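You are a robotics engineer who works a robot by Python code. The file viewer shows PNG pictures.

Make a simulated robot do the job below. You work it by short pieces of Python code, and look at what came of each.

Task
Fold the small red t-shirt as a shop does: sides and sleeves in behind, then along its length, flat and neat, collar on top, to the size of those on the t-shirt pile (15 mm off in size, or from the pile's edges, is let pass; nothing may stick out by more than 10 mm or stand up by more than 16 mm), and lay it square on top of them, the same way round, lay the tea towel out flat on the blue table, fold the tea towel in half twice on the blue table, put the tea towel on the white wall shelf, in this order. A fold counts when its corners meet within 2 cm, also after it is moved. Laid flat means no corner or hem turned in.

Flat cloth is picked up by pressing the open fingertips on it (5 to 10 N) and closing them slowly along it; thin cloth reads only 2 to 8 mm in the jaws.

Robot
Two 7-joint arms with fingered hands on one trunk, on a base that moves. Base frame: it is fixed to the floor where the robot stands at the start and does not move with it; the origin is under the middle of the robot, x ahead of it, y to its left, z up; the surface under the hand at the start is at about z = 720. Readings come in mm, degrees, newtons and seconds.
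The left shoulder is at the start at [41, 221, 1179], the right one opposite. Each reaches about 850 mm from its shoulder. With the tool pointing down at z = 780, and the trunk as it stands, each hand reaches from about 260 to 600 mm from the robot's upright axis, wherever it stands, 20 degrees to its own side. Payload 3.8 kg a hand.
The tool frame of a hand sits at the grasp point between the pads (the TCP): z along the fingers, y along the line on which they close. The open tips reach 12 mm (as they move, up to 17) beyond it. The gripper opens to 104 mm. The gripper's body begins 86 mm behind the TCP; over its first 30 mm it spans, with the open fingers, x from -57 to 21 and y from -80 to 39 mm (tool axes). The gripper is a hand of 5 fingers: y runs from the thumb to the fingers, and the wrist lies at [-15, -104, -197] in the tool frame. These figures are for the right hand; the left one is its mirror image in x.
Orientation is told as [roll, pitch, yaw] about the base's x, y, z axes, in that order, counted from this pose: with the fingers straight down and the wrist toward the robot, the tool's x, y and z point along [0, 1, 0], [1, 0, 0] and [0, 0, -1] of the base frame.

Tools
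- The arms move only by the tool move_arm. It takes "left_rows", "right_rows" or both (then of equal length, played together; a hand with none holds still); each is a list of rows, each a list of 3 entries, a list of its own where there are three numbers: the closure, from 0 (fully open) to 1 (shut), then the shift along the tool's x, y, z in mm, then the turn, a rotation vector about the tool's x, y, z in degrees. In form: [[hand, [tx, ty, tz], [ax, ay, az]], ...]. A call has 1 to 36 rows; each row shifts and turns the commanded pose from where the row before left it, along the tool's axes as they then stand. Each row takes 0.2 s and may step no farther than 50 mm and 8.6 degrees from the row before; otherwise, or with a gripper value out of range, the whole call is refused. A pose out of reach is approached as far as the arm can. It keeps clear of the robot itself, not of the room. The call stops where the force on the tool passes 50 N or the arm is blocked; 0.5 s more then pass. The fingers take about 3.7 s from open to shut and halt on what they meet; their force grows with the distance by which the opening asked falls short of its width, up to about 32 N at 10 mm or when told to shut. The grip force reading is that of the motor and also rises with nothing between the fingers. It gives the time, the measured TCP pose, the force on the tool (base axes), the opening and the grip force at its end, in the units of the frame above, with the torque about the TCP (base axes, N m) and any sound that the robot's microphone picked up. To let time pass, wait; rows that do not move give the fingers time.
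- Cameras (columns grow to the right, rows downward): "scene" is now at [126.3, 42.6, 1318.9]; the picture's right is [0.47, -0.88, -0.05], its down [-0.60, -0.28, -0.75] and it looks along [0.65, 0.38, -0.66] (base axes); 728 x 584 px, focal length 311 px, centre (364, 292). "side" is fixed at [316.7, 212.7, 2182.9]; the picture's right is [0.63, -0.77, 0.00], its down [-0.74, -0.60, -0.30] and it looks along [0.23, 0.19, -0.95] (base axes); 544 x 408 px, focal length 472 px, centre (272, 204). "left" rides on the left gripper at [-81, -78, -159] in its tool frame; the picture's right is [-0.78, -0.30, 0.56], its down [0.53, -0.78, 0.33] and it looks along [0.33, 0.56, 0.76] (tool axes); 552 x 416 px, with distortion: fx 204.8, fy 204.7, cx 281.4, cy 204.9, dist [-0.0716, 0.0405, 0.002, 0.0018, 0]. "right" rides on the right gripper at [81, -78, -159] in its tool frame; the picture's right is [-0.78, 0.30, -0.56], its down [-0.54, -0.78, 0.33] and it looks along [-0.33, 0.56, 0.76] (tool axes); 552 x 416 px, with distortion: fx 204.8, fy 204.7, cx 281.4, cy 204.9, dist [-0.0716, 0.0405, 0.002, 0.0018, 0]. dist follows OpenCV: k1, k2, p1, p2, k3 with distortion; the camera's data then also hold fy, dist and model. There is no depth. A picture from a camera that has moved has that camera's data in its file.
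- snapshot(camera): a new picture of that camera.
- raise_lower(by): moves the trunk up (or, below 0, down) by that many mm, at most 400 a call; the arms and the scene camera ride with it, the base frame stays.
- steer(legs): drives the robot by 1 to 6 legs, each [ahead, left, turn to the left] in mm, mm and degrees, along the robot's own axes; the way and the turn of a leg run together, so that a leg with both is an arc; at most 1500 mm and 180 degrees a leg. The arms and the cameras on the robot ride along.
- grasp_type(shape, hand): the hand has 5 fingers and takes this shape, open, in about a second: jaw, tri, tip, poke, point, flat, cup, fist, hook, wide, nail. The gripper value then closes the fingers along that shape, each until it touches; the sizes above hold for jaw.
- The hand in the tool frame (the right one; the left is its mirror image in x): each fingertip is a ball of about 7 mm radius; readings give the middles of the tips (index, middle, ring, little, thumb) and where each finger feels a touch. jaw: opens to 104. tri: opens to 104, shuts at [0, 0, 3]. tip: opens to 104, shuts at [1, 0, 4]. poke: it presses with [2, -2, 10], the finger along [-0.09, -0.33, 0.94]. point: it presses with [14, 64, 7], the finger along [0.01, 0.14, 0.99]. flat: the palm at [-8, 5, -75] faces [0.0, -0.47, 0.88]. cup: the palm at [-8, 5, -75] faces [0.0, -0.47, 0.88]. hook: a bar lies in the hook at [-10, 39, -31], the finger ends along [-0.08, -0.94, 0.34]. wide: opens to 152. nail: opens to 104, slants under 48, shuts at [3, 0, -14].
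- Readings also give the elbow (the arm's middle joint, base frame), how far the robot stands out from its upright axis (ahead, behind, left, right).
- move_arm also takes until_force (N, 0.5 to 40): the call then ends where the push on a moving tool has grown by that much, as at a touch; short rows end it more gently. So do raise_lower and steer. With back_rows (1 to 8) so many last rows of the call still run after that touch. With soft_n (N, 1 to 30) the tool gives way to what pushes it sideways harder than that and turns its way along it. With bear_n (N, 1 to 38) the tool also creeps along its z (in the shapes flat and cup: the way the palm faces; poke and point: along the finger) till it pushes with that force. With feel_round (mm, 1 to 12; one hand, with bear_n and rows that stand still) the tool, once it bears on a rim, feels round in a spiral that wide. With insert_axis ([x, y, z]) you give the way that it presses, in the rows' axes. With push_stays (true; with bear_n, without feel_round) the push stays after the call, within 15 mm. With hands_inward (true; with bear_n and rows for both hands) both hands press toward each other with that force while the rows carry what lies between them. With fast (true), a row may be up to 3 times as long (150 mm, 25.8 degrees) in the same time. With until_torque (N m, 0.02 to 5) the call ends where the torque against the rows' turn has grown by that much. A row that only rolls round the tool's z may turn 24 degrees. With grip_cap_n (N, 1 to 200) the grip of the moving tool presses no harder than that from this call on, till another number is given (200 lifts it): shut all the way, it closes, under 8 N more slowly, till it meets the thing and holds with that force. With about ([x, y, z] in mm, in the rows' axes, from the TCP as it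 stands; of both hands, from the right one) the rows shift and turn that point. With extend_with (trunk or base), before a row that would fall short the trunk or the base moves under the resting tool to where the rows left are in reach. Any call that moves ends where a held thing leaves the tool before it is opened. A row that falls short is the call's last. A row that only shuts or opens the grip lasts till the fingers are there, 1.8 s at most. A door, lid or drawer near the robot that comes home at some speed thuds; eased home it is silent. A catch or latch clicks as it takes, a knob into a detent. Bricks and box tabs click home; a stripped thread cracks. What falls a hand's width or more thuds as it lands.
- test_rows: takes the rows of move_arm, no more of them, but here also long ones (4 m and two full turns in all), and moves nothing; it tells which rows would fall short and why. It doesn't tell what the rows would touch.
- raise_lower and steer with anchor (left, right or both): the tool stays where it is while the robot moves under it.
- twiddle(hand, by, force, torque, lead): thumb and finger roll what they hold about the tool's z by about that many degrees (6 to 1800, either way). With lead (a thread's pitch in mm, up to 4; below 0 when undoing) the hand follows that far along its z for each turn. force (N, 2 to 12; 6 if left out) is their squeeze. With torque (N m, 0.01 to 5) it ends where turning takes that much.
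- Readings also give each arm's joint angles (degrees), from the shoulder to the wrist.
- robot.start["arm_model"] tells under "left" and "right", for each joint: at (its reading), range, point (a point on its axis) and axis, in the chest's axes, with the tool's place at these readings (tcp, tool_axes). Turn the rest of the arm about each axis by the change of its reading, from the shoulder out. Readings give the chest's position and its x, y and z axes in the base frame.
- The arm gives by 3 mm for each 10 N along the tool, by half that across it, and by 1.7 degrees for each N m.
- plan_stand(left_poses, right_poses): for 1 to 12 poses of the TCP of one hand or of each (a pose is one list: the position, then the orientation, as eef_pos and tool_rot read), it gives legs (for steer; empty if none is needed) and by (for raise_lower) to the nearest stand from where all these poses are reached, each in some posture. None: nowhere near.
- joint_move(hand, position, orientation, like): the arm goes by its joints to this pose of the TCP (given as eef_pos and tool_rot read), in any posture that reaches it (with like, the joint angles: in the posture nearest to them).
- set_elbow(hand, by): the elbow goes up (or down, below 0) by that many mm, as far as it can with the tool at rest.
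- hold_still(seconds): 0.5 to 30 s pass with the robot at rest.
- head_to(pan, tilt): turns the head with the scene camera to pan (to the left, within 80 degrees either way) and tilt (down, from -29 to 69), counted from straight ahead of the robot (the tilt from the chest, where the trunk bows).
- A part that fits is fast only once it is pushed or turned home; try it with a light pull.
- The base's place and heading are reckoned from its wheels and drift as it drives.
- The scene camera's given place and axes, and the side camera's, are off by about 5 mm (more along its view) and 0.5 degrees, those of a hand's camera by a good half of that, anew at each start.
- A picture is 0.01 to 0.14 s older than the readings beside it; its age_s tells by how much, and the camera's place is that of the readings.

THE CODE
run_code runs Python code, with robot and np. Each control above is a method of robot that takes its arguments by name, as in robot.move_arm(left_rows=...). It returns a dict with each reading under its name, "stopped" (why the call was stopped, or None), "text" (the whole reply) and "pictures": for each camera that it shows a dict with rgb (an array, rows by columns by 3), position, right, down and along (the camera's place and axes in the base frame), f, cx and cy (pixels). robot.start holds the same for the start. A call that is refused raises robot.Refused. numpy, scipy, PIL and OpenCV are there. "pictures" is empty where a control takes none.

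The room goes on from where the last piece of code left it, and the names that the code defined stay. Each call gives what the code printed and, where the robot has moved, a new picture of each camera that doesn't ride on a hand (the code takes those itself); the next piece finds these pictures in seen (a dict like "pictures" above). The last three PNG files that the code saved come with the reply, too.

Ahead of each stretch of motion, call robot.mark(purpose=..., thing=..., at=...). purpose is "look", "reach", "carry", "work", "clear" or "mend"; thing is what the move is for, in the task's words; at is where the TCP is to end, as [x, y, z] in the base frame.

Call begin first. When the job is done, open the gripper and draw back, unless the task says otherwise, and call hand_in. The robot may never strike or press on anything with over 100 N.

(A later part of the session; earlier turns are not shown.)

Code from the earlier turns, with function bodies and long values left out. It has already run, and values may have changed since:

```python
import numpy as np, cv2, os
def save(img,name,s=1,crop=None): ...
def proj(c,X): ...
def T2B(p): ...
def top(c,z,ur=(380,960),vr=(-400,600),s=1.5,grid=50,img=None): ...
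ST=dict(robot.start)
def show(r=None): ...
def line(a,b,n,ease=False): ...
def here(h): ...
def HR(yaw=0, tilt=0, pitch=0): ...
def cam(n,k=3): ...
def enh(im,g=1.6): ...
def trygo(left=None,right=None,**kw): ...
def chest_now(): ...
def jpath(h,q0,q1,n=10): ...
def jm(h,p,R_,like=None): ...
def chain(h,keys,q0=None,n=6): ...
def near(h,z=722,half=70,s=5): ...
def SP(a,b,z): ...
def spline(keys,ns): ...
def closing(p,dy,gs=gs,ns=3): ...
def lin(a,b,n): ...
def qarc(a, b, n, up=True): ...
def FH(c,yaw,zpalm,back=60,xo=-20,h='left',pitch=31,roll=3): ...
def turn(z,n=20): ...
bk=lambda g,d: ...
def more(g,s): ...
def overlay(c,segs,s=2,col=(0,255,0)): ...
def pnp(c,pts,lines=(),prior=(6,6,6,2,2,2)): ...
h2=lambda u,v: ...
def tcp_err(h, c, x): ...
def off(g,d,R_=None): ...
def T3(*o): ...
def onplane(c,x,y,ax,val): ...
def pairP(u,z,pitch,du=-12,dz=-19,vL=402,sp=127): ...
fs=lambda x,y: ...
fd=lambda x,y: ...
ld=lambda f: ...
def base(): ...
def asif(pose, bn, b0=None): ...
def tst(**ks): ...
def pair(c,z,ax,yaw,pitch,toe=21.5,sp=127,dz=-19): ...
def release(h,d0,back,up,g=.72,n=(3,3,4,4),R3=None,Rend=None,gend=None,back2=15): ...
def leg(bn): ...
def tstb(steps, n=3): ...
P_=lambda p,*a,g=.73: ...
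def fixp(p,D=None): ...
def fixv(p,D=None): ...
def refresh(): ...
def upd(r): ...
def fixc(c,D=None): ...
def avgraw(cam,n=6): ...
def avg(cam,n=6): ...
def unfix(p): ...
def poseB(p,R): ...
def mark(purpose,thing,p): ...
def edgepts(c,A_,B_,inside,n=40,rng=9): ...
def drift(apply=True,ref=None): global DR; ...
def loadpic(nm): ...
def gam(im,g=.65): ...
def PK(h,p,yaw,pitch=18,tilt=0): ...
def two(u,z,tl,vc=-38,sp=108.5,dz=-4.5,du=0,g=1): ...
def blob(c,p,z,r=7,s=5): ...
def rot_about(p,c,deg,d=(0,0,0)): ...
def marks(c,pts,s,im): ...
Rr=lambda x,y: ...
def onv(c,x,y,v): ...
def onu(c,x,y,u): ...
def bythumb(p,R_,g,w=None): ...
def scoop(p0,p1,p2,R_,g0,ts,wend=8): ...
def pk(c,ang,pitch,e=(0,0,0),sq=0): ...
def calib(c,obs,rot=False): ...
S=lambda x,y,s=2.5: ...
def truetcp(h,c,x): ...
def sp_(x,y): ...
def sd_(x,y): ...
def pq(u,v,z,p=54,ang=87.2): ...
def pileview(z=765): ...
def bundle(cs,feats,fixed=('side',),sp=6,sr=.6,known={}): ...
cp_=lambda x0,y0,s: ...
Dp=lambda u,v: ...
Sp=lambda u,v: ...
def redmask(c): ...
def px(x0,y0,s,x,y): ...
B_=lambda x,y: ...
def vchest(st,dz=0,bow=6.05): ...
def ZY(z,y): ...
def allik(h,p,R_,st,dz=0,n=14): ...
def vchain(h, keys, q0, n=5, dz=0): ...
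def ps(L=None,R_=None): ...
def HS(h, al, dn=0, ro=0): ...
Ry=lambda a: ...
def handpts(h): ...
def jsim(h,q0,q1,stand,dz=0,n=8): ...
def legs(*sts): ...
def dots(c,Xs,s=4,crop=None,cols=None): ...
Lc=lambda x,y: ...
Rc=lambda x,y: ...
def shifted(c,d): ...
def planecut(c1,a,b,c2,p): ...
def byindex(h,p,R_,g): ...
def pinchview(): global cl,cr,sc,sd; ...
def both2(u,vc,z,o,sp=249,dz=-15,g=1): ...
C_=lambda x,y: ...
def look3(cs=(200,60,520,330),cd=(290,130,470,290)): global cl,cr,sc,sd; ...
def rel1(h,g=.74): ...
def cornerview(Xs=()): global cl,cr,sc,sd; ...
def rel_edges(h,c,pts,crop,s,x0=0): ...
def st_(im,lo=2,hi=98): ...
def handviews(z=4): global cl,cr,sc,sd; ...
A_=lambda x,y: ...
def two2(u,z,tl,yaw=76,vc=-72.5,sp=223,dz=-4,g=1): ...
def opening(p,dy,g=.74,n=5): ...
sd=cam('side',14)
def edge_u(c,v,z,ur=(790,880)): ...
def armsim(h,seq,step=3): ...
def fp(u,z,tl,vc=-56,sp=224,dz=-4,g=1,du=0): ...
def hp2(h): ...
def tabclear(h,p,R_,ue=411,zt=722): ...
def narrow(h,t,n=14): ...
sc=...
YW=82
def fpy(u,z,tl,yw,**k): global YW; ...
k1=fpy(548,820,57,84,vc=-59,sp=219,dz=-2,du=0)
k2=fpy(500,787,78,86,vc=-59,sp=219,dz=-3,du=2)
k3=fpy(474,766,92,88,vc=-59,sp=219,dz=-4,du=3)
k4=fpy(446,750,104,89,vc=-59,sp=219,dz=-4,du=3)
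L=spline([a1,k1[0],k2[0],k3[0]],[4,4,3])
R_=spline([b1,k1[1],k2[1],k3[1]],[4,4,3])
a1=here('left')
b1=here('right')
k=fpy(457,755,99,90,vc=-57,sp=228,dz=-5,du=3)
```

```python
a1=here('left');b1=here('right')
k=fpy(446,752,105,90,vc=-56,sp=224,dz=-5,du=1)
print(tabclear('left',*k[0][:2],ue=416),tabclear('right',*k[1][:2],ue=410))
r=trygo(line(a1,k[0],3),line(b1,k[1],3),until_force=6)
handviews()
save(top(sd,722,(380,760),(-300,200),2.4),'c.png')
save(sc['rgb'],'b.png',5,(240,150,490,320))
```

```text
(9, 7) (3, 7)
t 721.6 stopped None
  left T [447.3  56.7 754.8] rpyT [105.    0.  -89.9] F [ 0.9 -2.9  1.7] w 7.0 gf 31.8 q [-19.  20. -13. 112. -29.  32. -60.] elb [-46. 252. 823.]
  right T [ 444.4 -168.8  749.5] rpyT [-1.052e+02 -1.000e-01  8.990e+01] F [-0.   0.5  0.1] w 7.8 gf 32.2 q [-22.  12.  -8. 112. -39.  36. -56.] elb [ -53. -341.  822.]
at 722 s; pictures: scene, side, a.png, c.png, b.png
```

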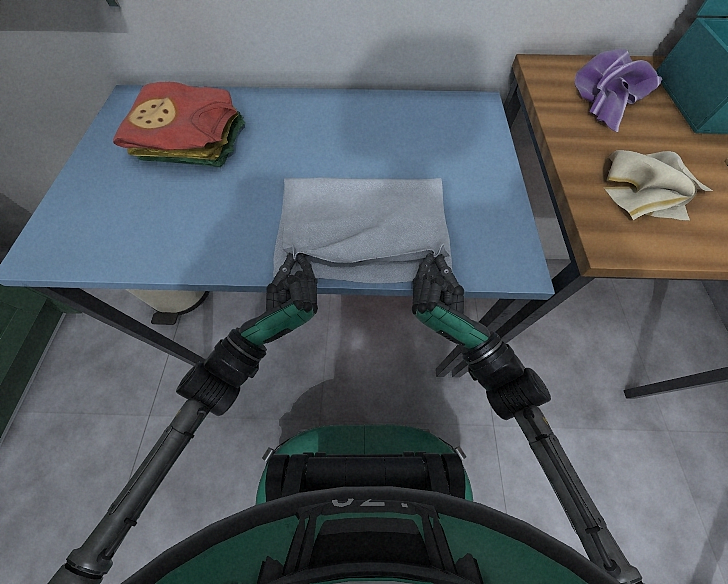

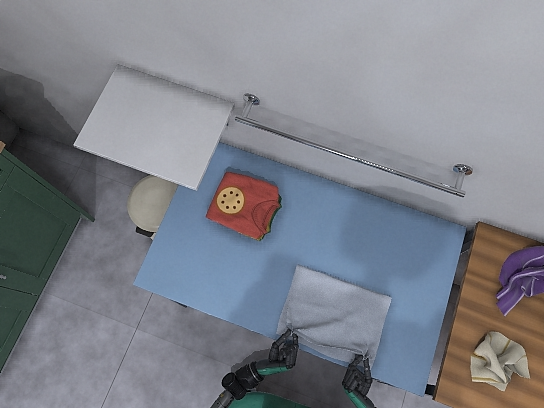

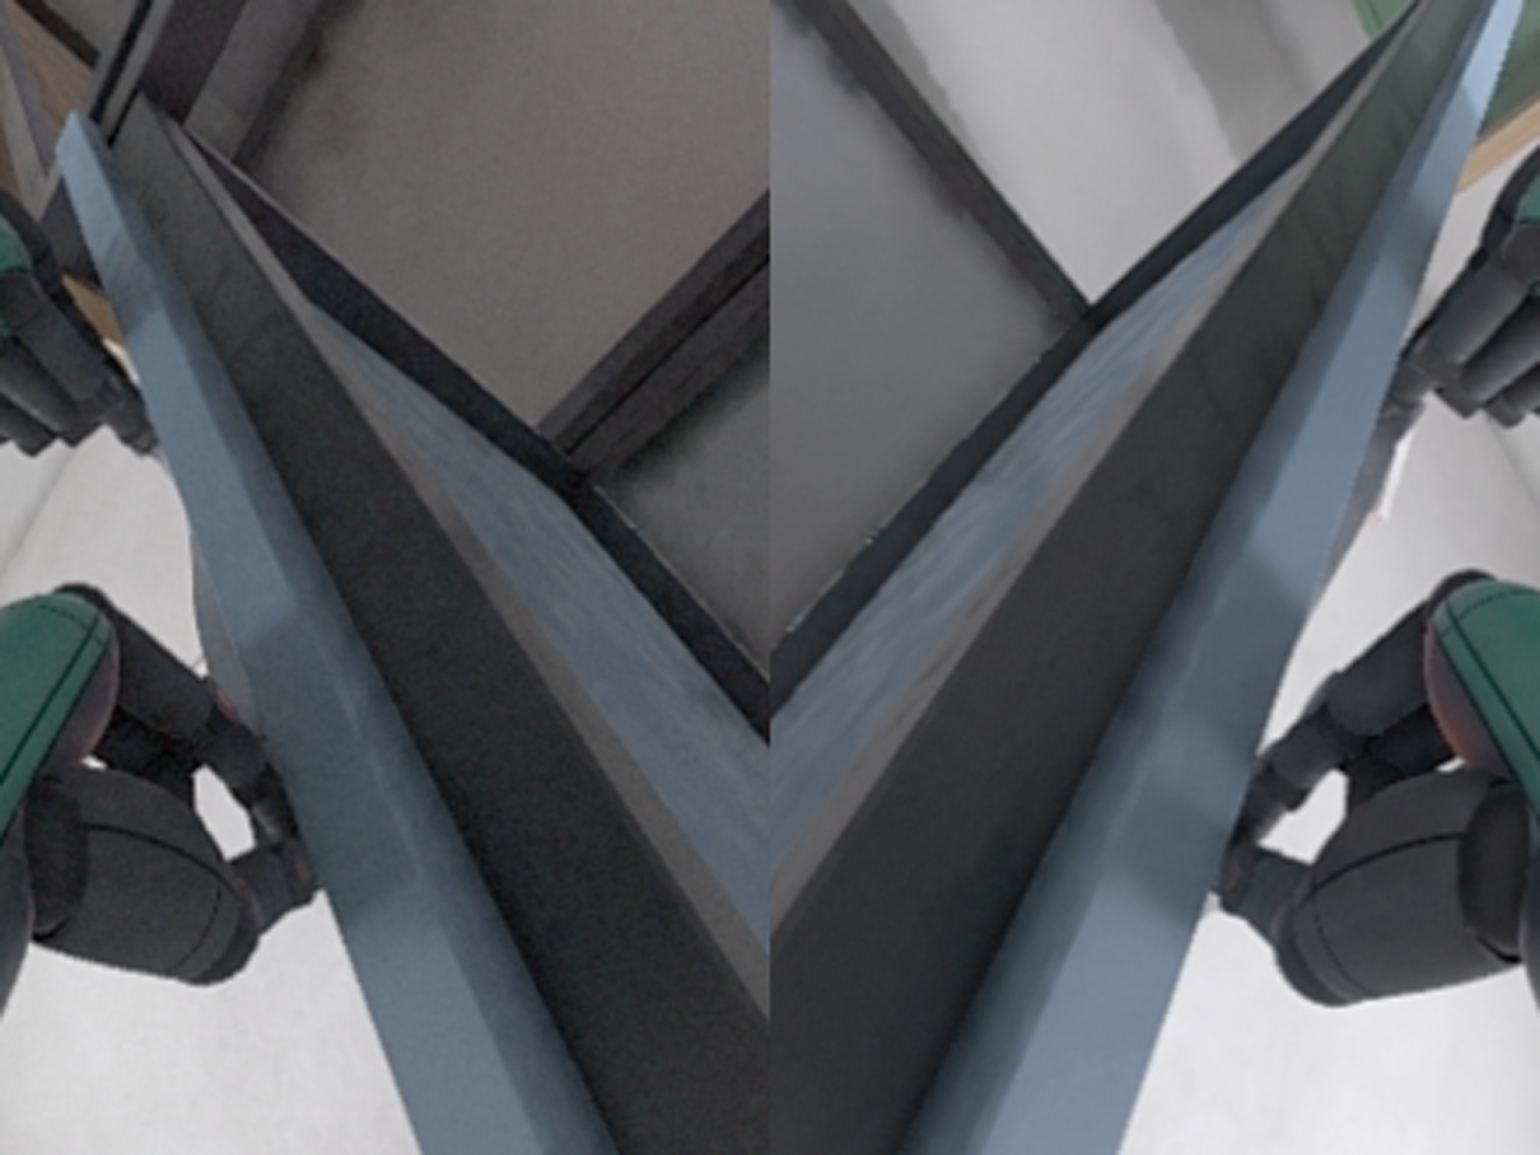

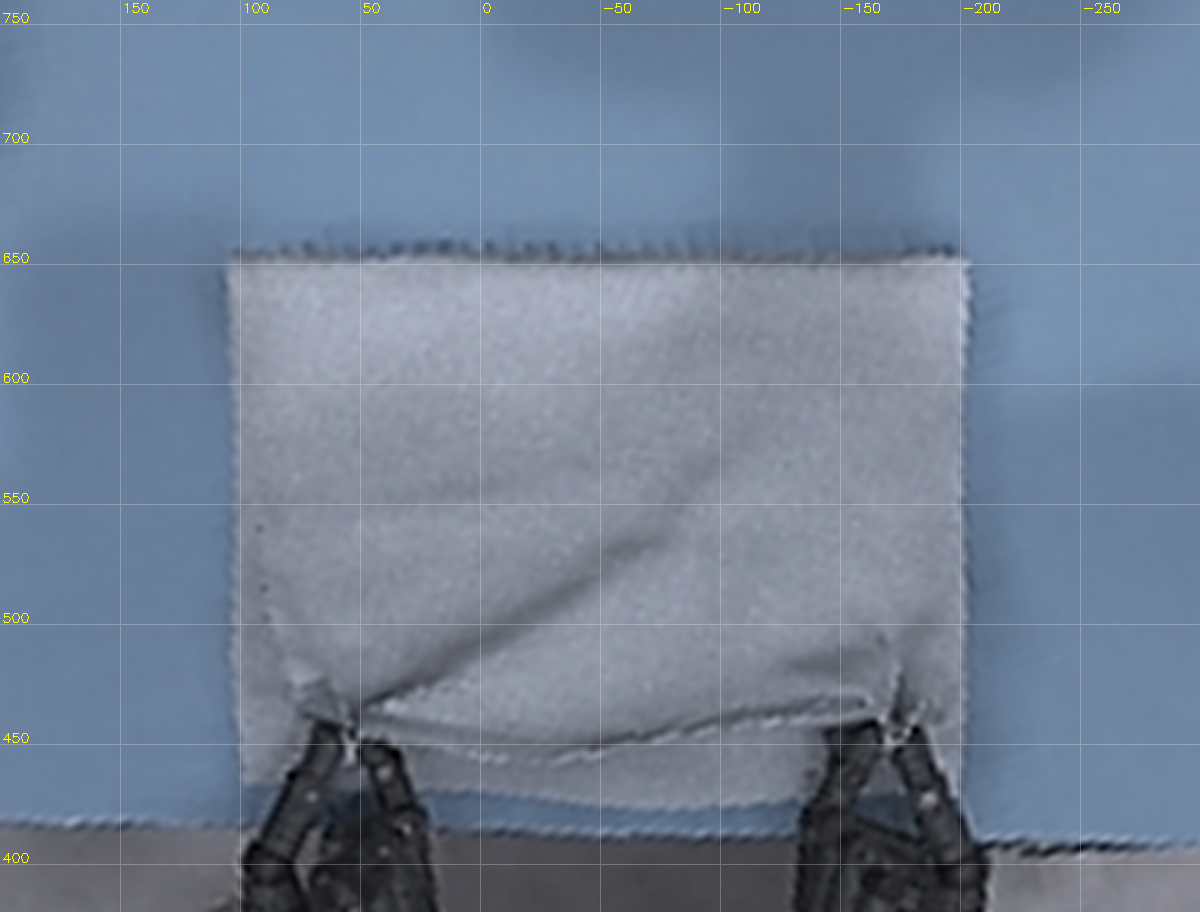

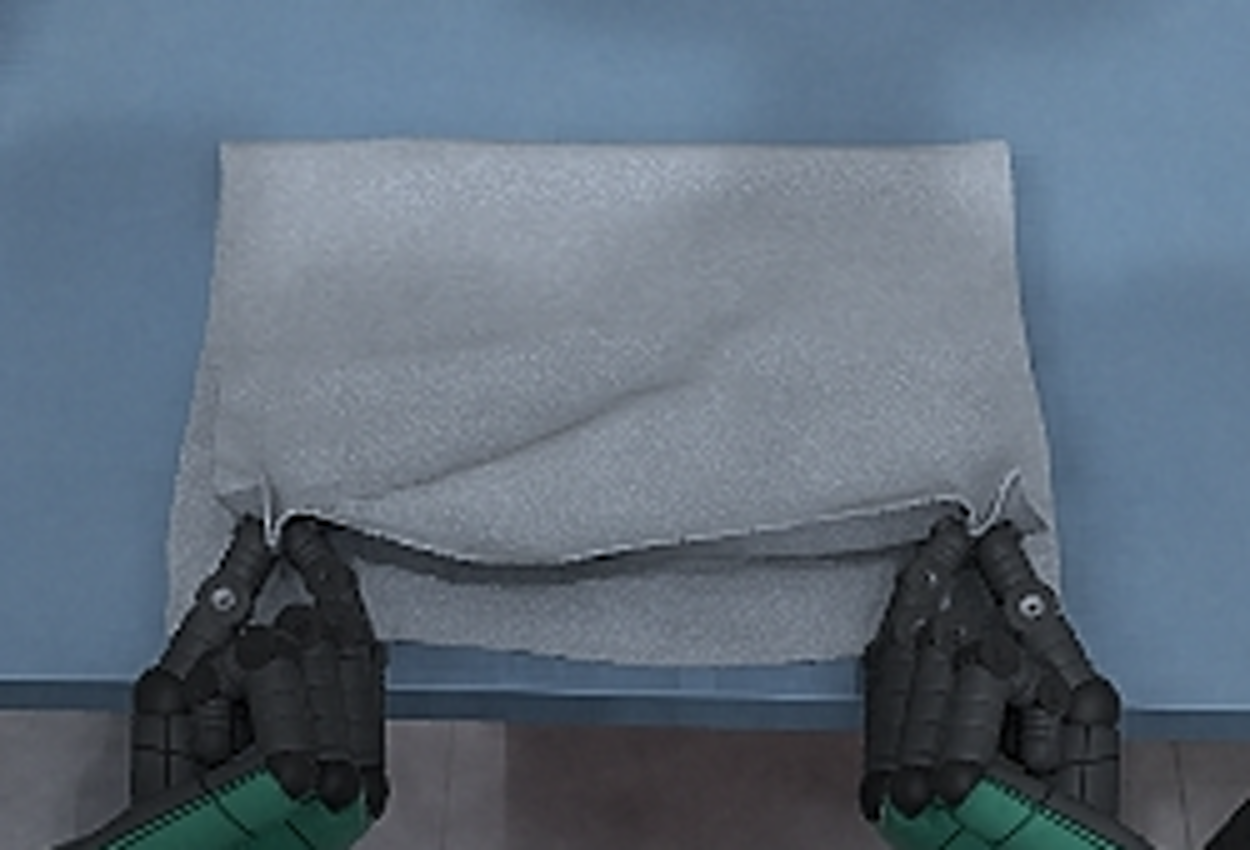

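```python
a1=here('left');b1=here('right')
def rel(p,sg):
    o=[]
    for i,g in enumerate([.93,.88,.83,.78,.74]):
        o.append((p[0]+np.array([-1.2*(i+1),sg*1.2*(i+1),0]),p[1],g))
    q=o[-1]
    e=(q[0]+np.array([-45,sg*6,14]),Ry(6)@q[1],.74)
    return o+lin(q,e,4)
mark('clear','tea towel: first fold',a1[0]+[-51,12,14])
r=trygo(rel(a1,1),rel(b1,-1))
handviews()
save(top(sd,722,(380,760),(-300,200),2.4),'c.png')
save(sc['rgb'],'b.png',5,(240,150,490,320))
save(top(sc,724,(380,760),(-300,200),2.4),'a.png')
```

```text
t 724.2 stopped None
  left T [396.6  68.3 768.9] rpyT [ 99.2   0.  -90. ] F [ 0.7 -2.7  1.4] w 25.7 gf 0.1 q [-32.  25.  -9. 124. -28.  28. -58.] elb [-93. 276. 863.]
  right T [ 393.4 -179.7  763.1] rpyT [-98.9  -0.1  90.1] F [0.1 1.5 0.5] w 25.7 gf 0.0 q [-35.  16.  -6. 124. -38.  31. -52.] elb [-101. -365.  863.]
at 724 s; pictures: scene, side, c.png, b.png, a.png
```

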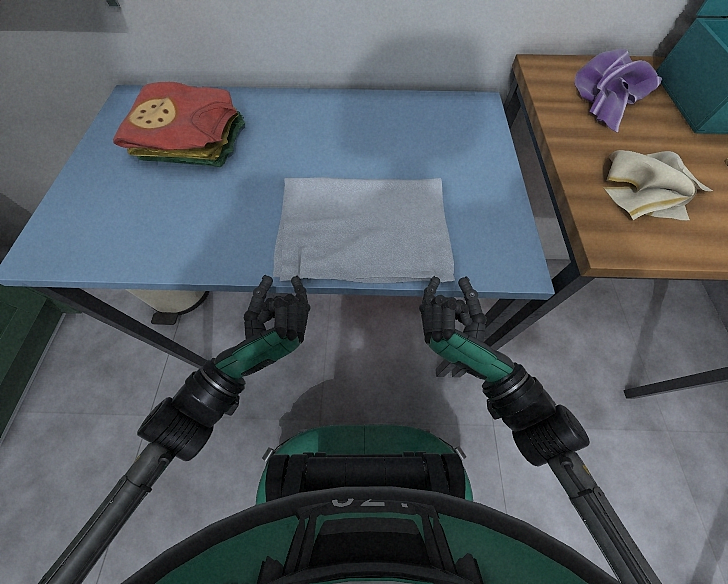

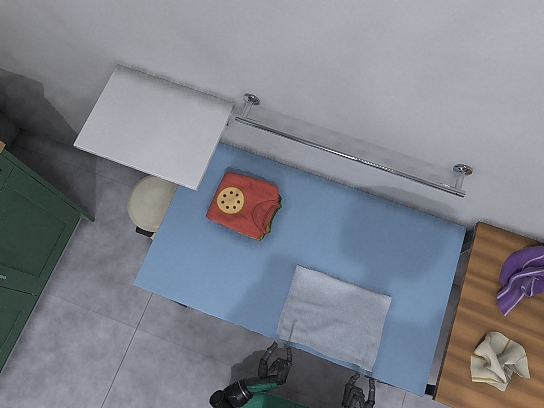

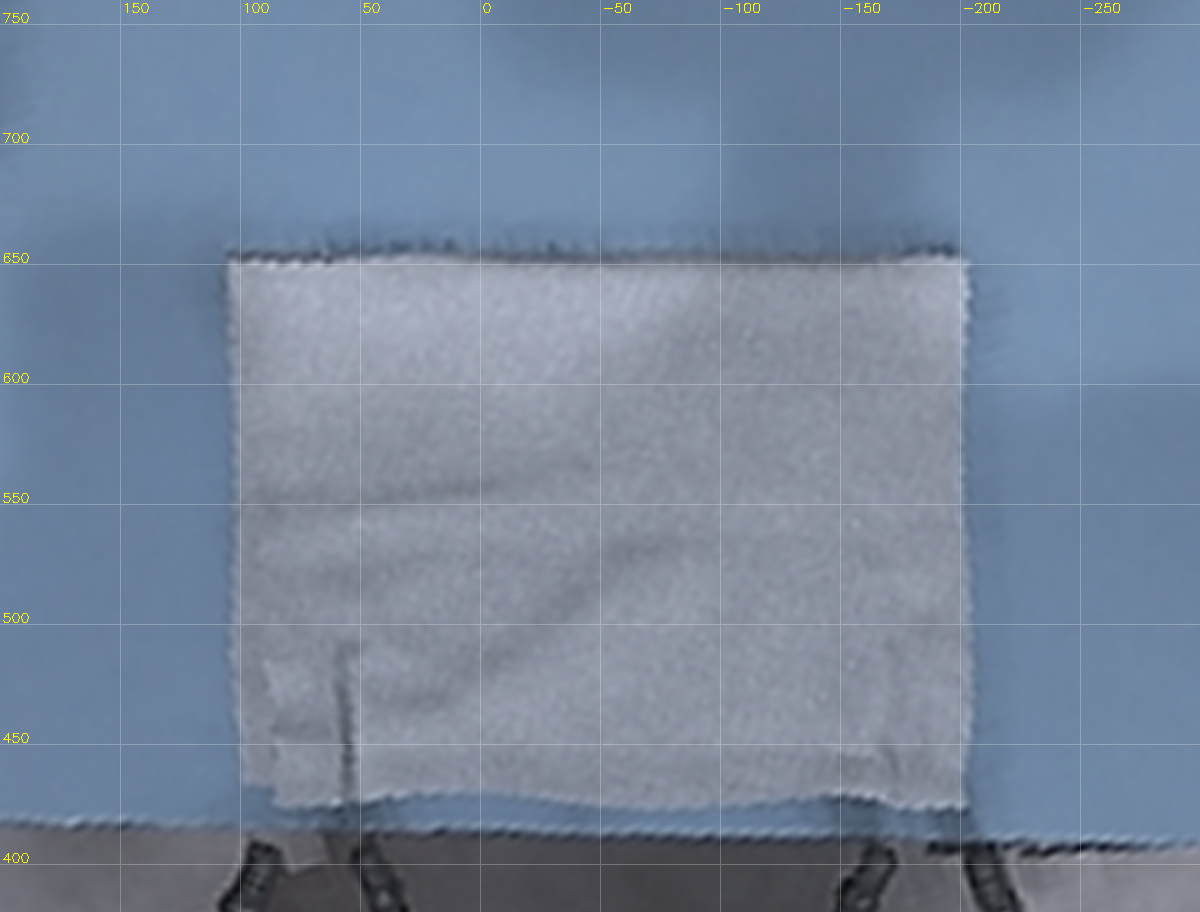

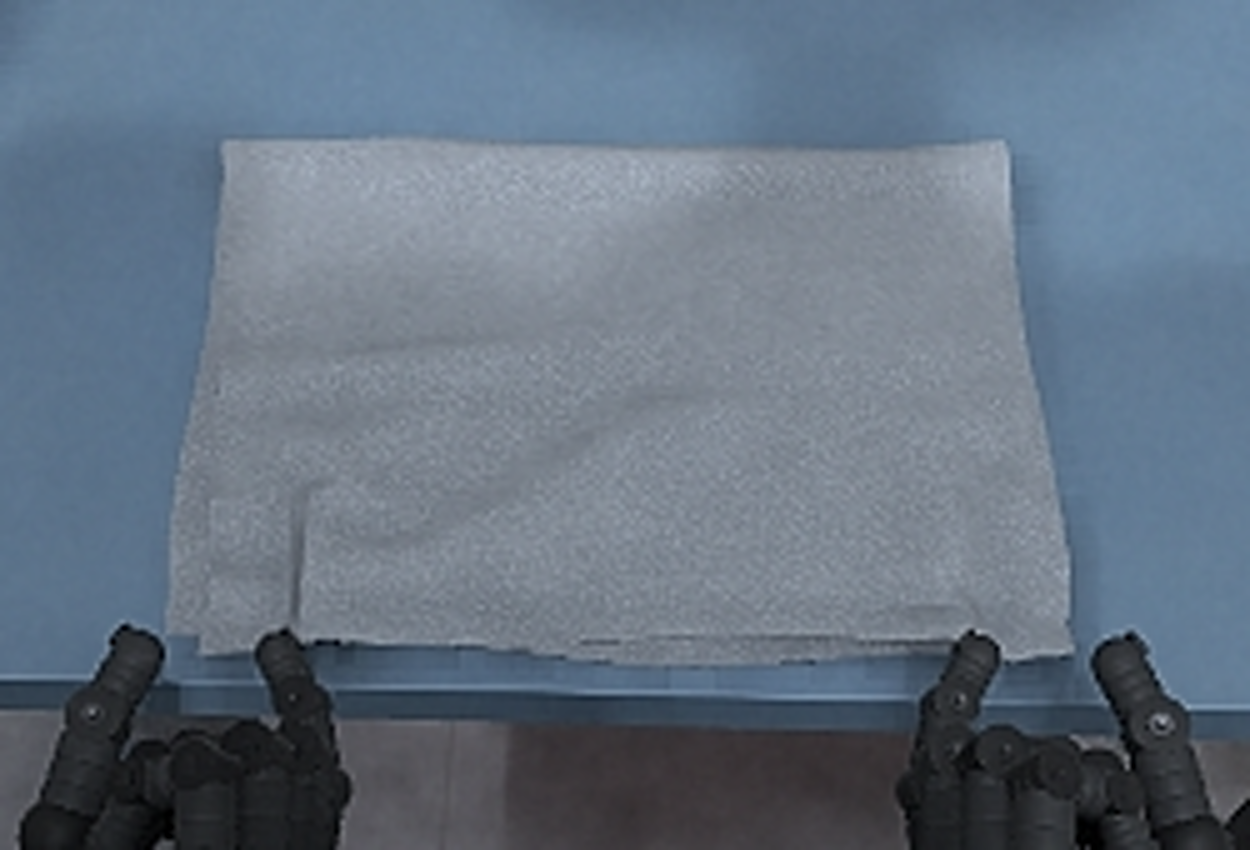

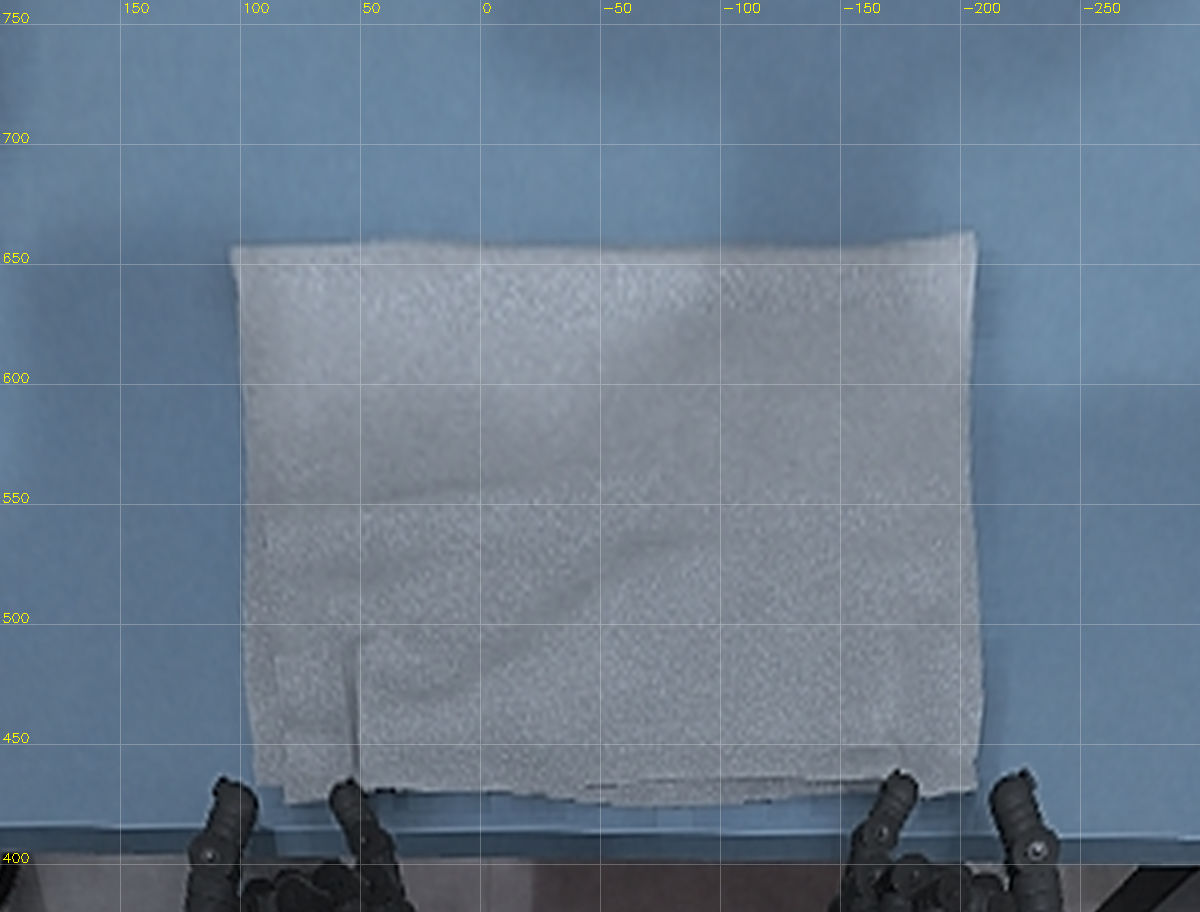

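```python
mark('reach','tea towel: near left corner',[442,54,735])
r=upd(robot.raise_lower(by=100));drift();show();print(base(),chest_now()[0])
print(np.array(ST['left_fingertips']));print(np.array(ST['right_fingertips']))
sc=cam('scene',8);sd=cam('side',8)
save(enh(top(sc,724,(380,700),(-260,160),3),1.2),'a.png')
save(enh(top(sd,724,(380,700),(-260,160),3),1.2),'b.png')
cl=avg('left',5);cr=avg('right',5);save(np.hstack([enh(cl['rgb']),enh(cr['rgb'])]),'c.png',1.5)
```

```text
drift [-8.9  -4.06 -0.65] n 110 mad 2.72
t 725.9 stopped None
  left T [394.1  71.4 867.9] rpyT [ 99.3  -0.1 -90.3] F [ 0.9 -2.8  1. ] w 25.7 gf 0.2 q [-31.  23. -10. 119. -33.  28. -52.] elb [-102.  271.  950.]
  right T [ 390.5 -176.9  862.3] rpyT [-99.1  -0.1  89.8] F [-0.4  0.9  0.9] w 25.7 gf 0.0 q [-34.  18.  -8. 119. -38.  29. -50.] elb [-108. -365.  950.]
[  3.55426543 -60.07987696   0.94594668] [   4.50142828  -57.76408713 1187.        ]
[[  0.5  20.7   4.2]
 [  9.3  -4.3 -47.1]
 [ 25.1  -7.1 -55. ]
 [ 36.6  -8.8 -61.3]
 [ -0.2 -20.8   3.4]]
[[ -0.4  20.4   5.1]
 [ -9.4  -3.8 -46.7]
 [-25.   -7.4 -55.3]
 [-37.2  -8.2 -61.9]
 [  1.  -20.8   2.8]]
at 726 s; pictures: scene, side, a.png, b.png, c.png
```

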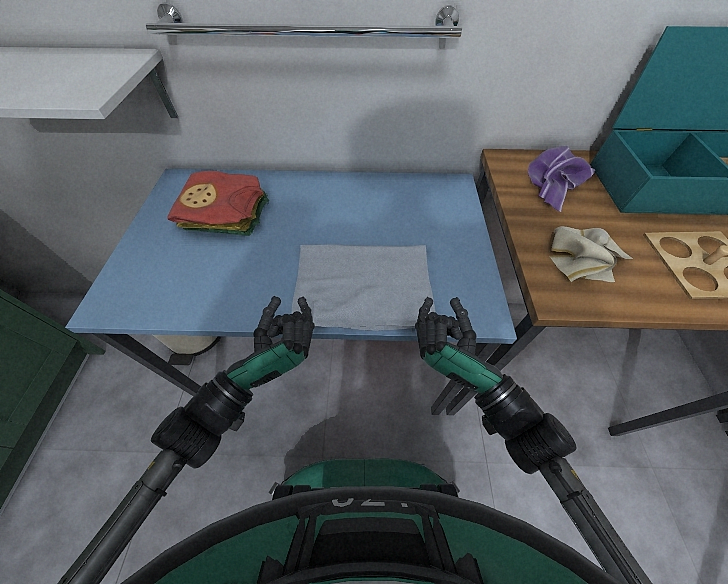

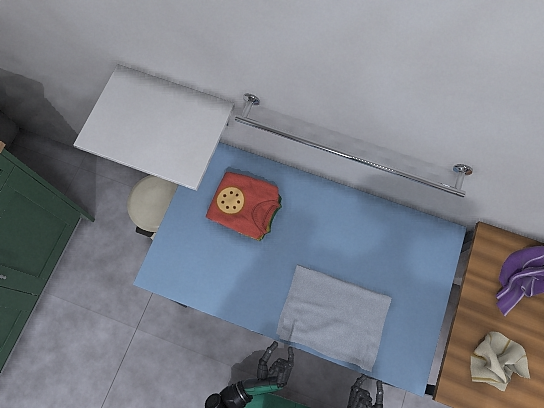

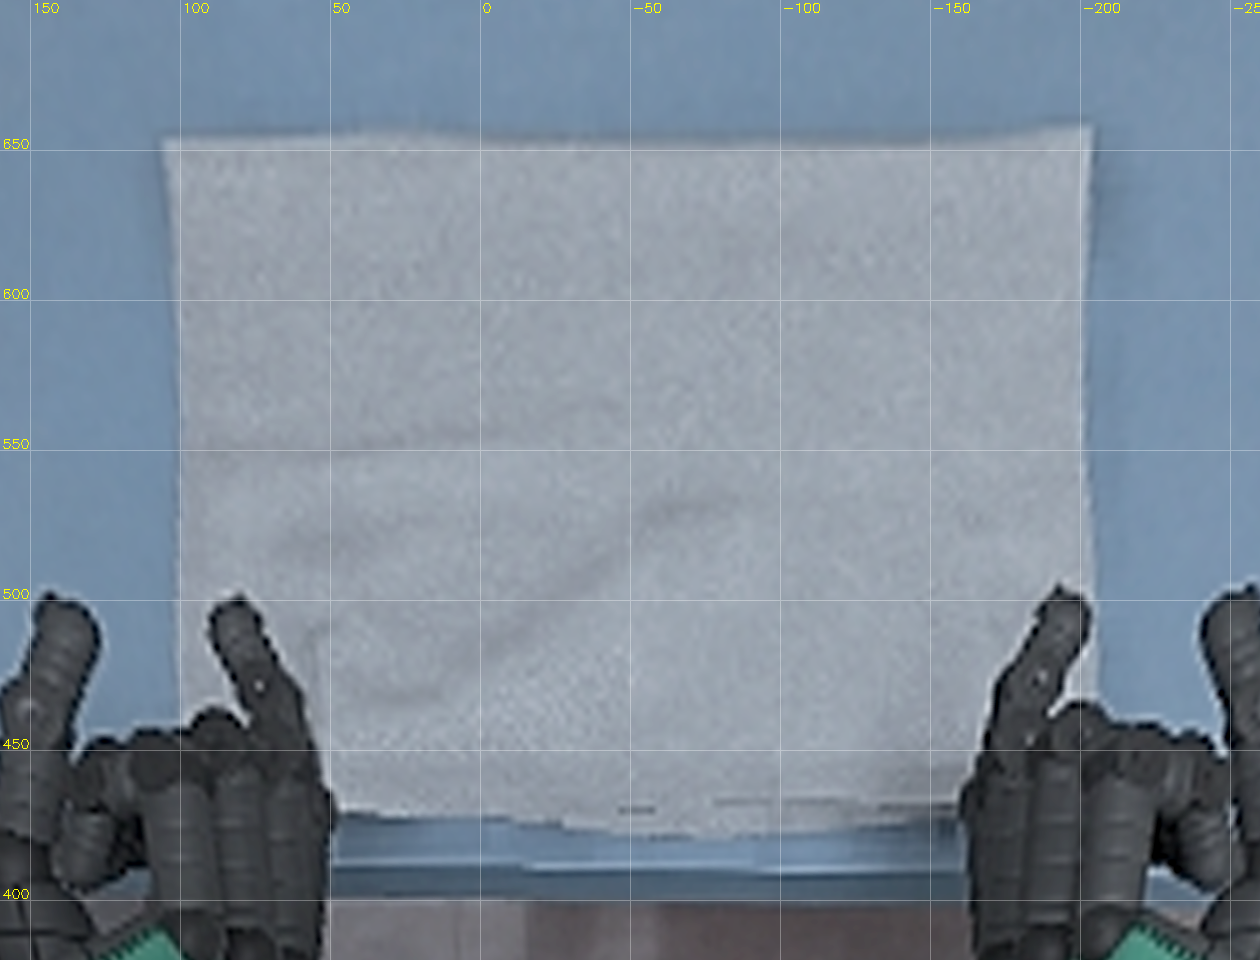

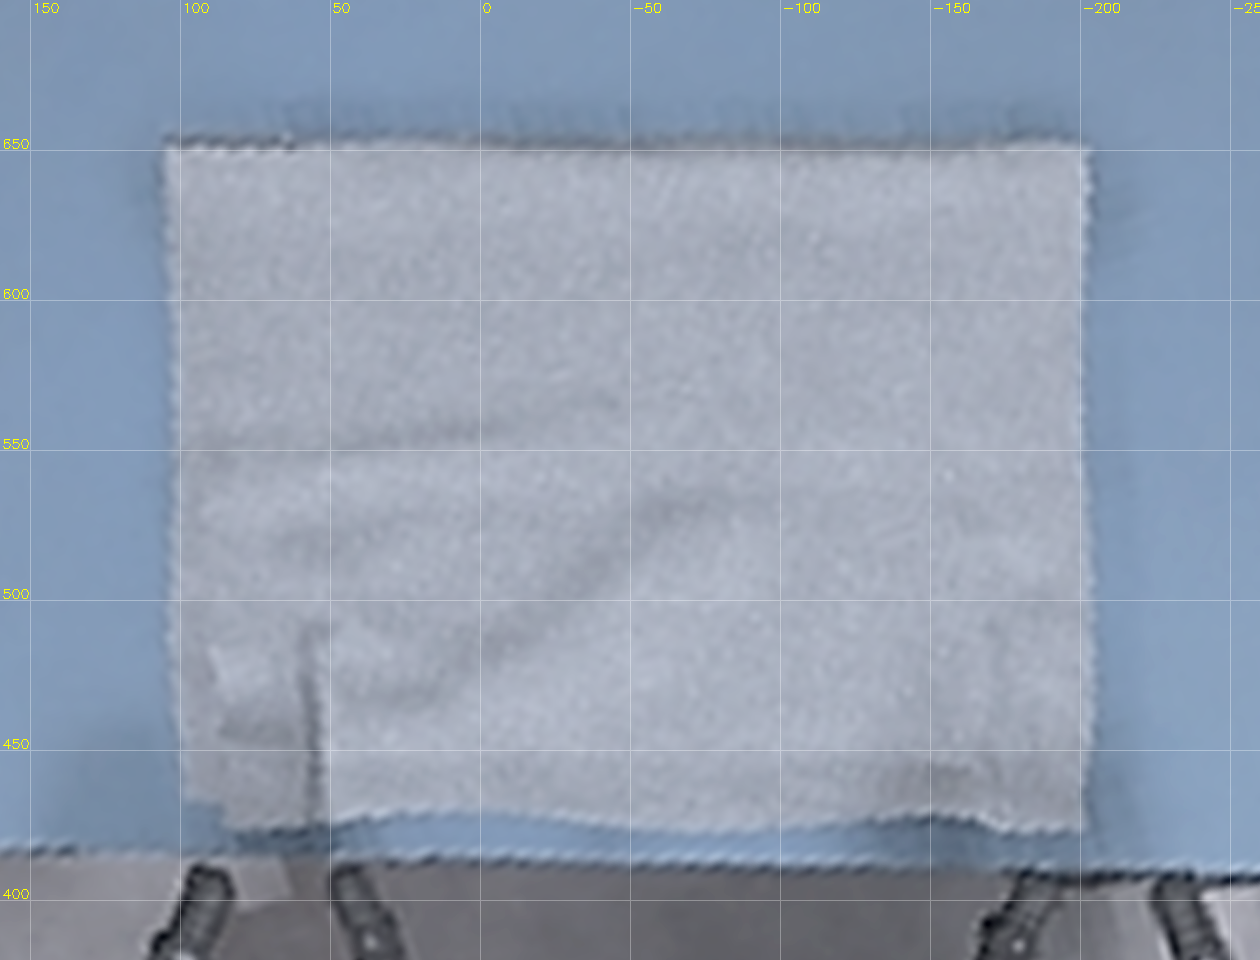

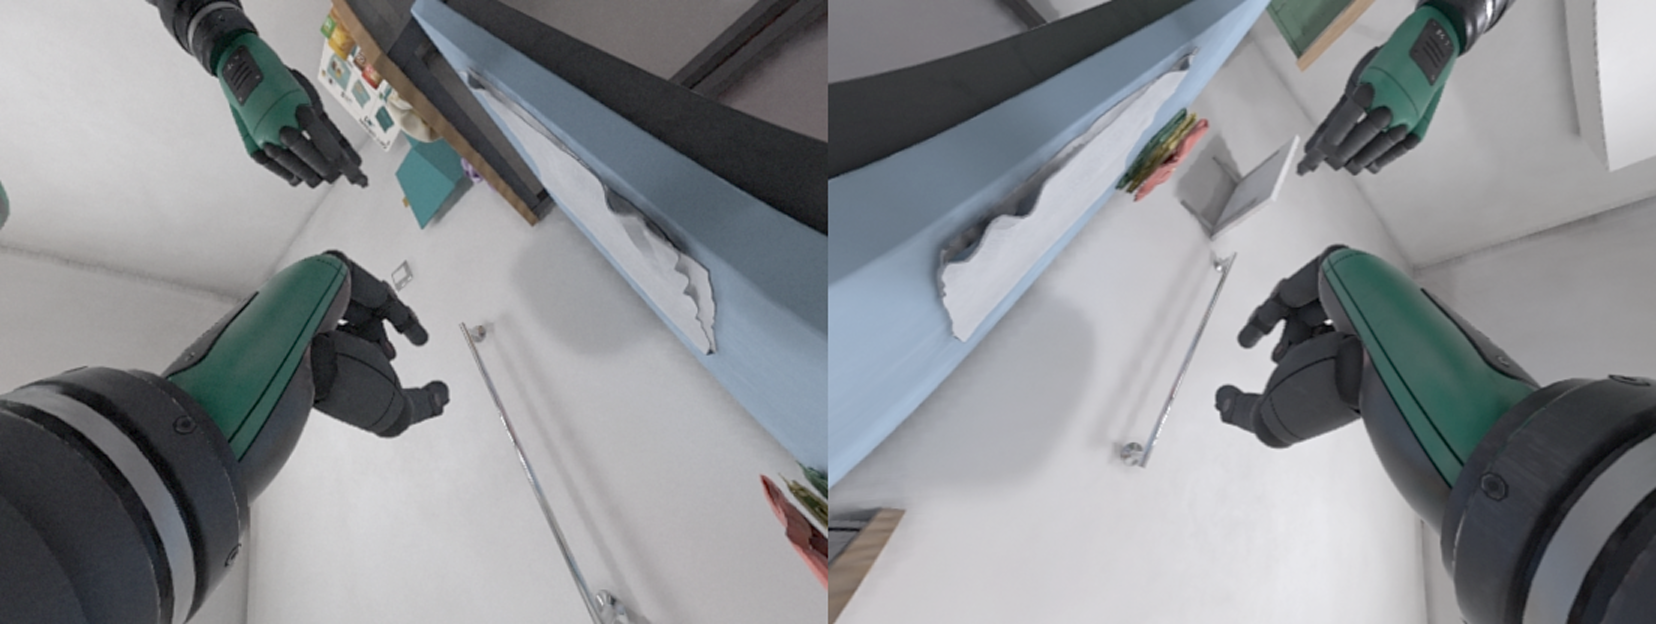

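```python
def lowview(c,pos_u,ur=None,vr=(-240,140),zr=(700,770),s=3.5):
    # project on the vertical plane u=pos_u
    vs=vr[1]-(np.arange(int((vr[1]-vr[0])*s))+.5)/s; zs=zr[1]-(np.arange(int((zr[1]-zr[0])*s))+.5)/s
    Z,V=np.meshgrid(zs,vs,indexing='ij');X=T2B(np.stack([np.full_like(Z,pos_u),V,Z],-1))
    m=np.nan_to_num(proj(c,X),nan=-99).astype(np.float32);im=cv2.remap(c['rgb'],m[...,0],m[...,1],cv2.INTER_CUBIC)
    for v in range(int(np.ceil(vr[0]/20))*20,vr[1],20):
        x=int((vr[1]-v)*s);cv2.line(im,(x,im.shape[0]-8),(x,im.shape[0]),(255,255,0),1);cv2.putText(im,str(v),(x+2,im.shape[0]-10),0,.4,(255,255,0),1)
    for z in range(int(np.ceil(zr[0]/10))*10,zr[1],10):
        y=int((zr[1]-z)*s);cv2.line(im,(0,y),(8,y),(255,255,0),1);cv2.putText(im,str(z),(10,y+4),0,.4,(255,255,0),1)
    return im
cl=avg('left',10);cr=avg('right',10)
save(np.vstack([enh(lowview(cl,428,zr=(690,780))),enh(lowview(cr,428,zr=(690,780)))]),'a.png')
save(enh(cl['rgb']),'b.png',7,(370,100,510,250))
```

```text
at 726 s; pictures: a.png, b.png
```

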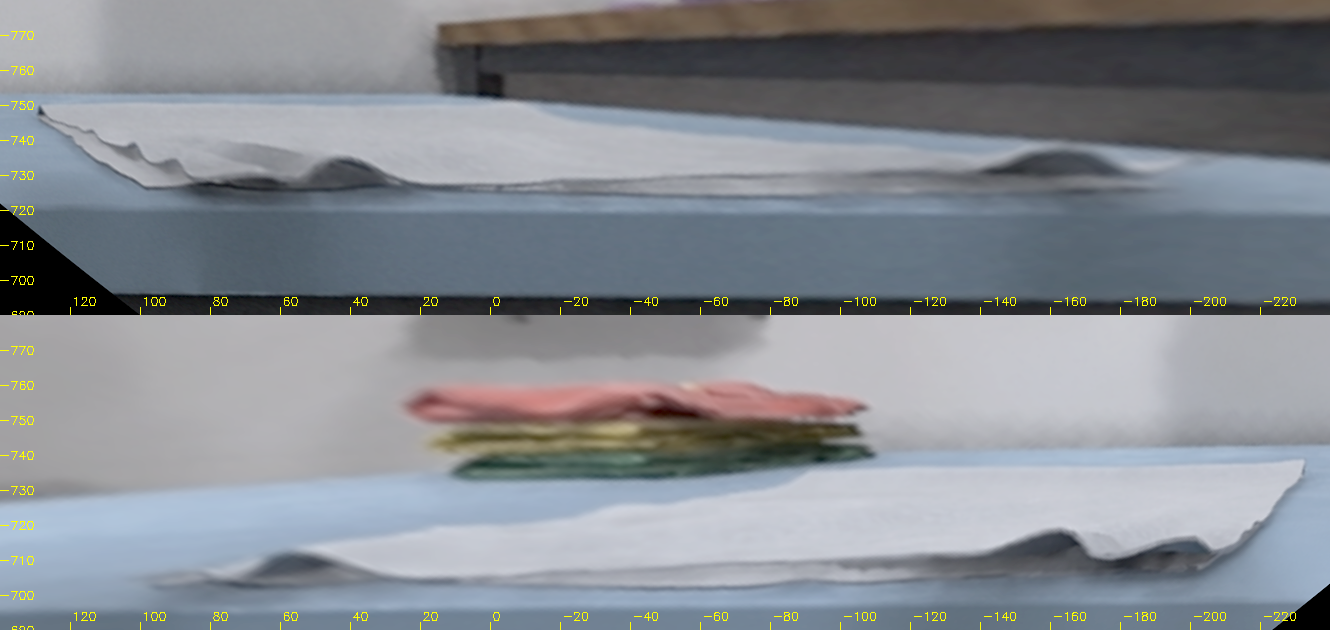

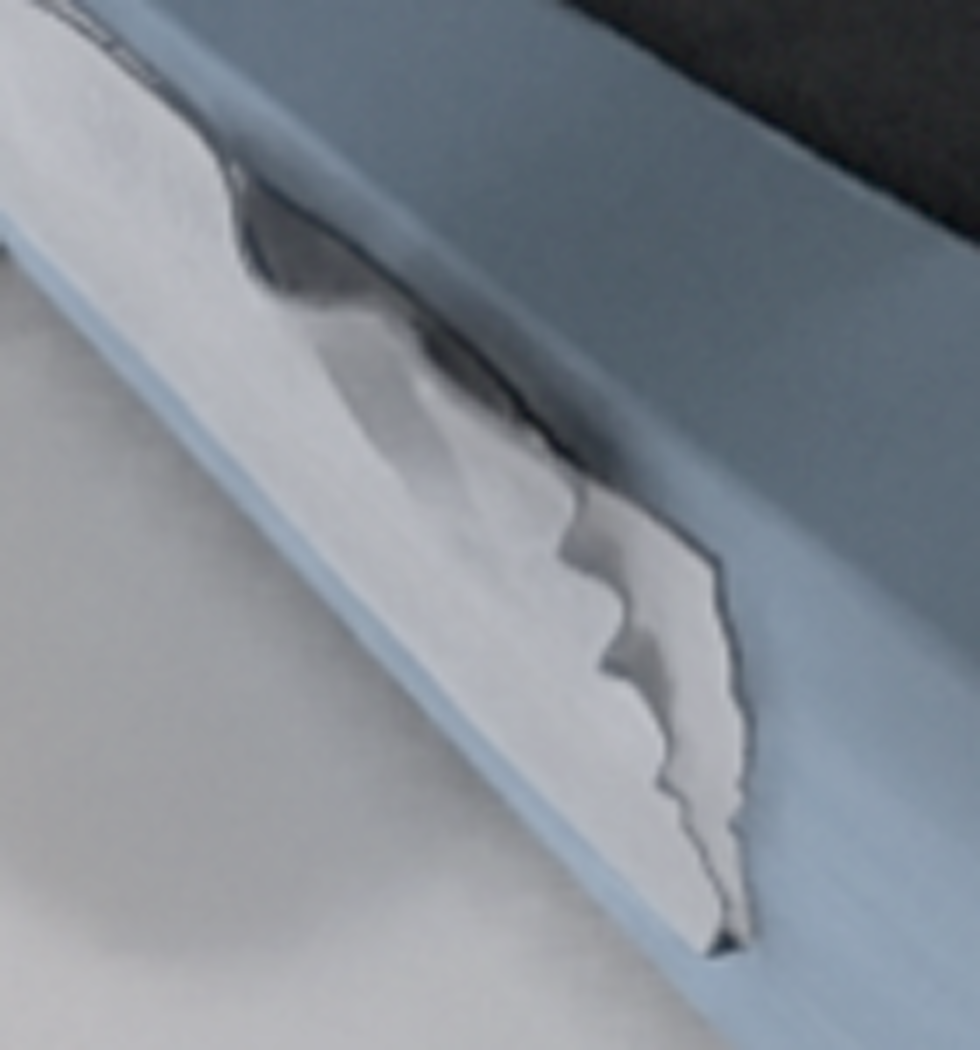

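```python
sL=P_([442,47,745],-85,0,0,g=.73)
gL=P_([452,-187,735],-17,40,-1.5,g=.73);gR=P_([630,-187,731],-28,36,-2,g=.73)
mL=P_([452,-50,850],-8,-10,0,g=.73);mR=P_([630,-50,850],-2,-10,0,g=.73)
eL=P_([452,85,745],2,-66,0,g=.73);eR=P_([630,85,745],24,-58,0,g=.73)
wL=P_([430,55,830],-88,-0,0,g=.73);wL=(wL[0],Ry(-45)@HR(-88),.73);wR=(np.array([470,-185,860.]),Ry(-45)@HR(60),.73)
uR=P_([590,-200,800],0,20,0,g=.73)
for st in [(3,-60,1),(60,-60,0),(60,0,0),(100,-20,0),(100,40,0),(60,-60,15),(100,-80,20),(100,-20,15),(60,40,-10)]:
    steps=[(st,wL,wR),(st,sL,uR),(st,gL,gR),(st,mL,mR),(st,eL,eR)]
    print(st,tstb(steps,6)[:700])
```

```text
(3, -60, 1) left hand would fall short: row 18, 19 (row 18: the arm would meet the robot's body; short by 9.0 mm and 3.0 degrees; another posture of the arm reaches the last pose; with extend_with the robot looks for a place from which the rows are in reach)
right hand would fall short: row 27, 28, 29, 30 (row 27: joint 2 at its end (1 is at the shoulder); short by 5.0 mm and 1.0 degrees; the last pose is in reach with the trunk moved by -250.0 mm; with extend_with the robot looks for a place from which the rows are in reach)
(60, -60, 0) right hand would fall short: row 28, 29, 30 (row 28: joint 2 at its end (1 is at the shoulder); short by 7.0 mm and 2.0 degrees; the last pose is in reach with the trunk moved by -200.0 mm; with extend_with the robot looks for a place from which the rows are in reach)
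(60, 0, 0) left hand would fall short: row 18, 19 (row 18: the arm would meet the robot's body; short by 29.0 mm and 9.0 degrees; another posture of the arm reaches the last pose; with extend_with the robot looks for a place from which the rows are in reach)
right hand would fall short: row 30 (row 30: the arm would meet the robot's body; short by 26.0 mm and 9.0 degrees; the last pose is in reach with the trunk moved by -100.0 mm; with extend_with the robot looks for a place from which the rows are in reach)
(100, -20, 0) left hand would fall short: row 18, 19, 20 (row 18: the arm would meet the robot's body; short by 38.0 mm and 12.0 degrees; another posture of the arm reaches the last pose; with extend_with the robot looks for a place from which the rows are in reach)
right hand would fall short: row 30 (row 30: the arm would meet the robot's body; short by 25.0 mm and 8.0 degrees; the last pose is in reach with the trunk moved by -100.0 mm; with extend_with the robot looks for a place from which the rows are in reach)
(100, 40, 0) left hand would fall short: row 17, 18, 19, 20 (row 17: the arm would meet the robot's body; short by 10.0 mm and 3.0 degrees; another posture of the arm reaches the last pose; with extend_with the robot looks for a place from which the rows are in reach)
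(60, -60, 15) left hand would fall short: row 18, 19 (row 18: the arm would meet the robot's body; short by 32.0 mm and 10.0 degrees; another posture of the arm reaches the last pose; with extend_with the robot looks for a place from which the rows are in reach)
right hand would fall short: row 30 (row 30: the arm is stretched; short by 14.0 mm and 5.0 degrees; the last pose is in reach with the trunk moved by -100.0 mm; with extend_with the robot looks for a place from which the rows are in reach)
(100, -80, 20) left hand would fall short: row 18, 19 (row 18: the arm would meet the robot's body; short by 29.0 mm and 9.0 degrees; another posture of the arm reaches the last pose; with extend_with the robot looks for a place from which the rows are in reach)
right hand would fall short: row 6, 7, 8 (row 6: joint 4 at its end (1 is at the shoulder); short by 21.0 mm and 12.0 degrees; the last pose is in reach with the trunk moved by -50.0 mm; with extend_with the robot looks for a place from which the rows are in reach)
(100, -20, 15) left hand would fall short: row 17, 18, 19, 20 (row 17: the arm would meet the robot's body; short by 17.0 mm and 6.0 degrees; another posture of the arm reaches the last pose; with extend_with the robot looks for a place from which the rows are in reach)
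right hand would fall short: row 6, 7 (row 6: joint 4 at its end (1 is at the shoulder); short by 12.0 mm and 5.0 degrees; the last pose is in reach with the trunk moved by -50.0 mm; with extend_with the robot looks for a place from which the rows are in reach)
(60, 40, -10) left hand would fall short: row 18, 19 (row 18: the arm would meet the robot's body; short by 28.0 mm and 9.0 degrees; another posture of the arm reaches the last pose; with extend_with the robot looks for a place from which the rows are in reach)
right hand would fall short: row 29, 30 (row 29: joint 2 at its end (1 is at the shoulder); short by 7.0 mm and 2.0 degrees; the last pose is in reach with the trunk moved by -100.0 mm; with extend_with the robot looks for a place from which the rows are in reach)
at 726 s; pictures: scene, side
```

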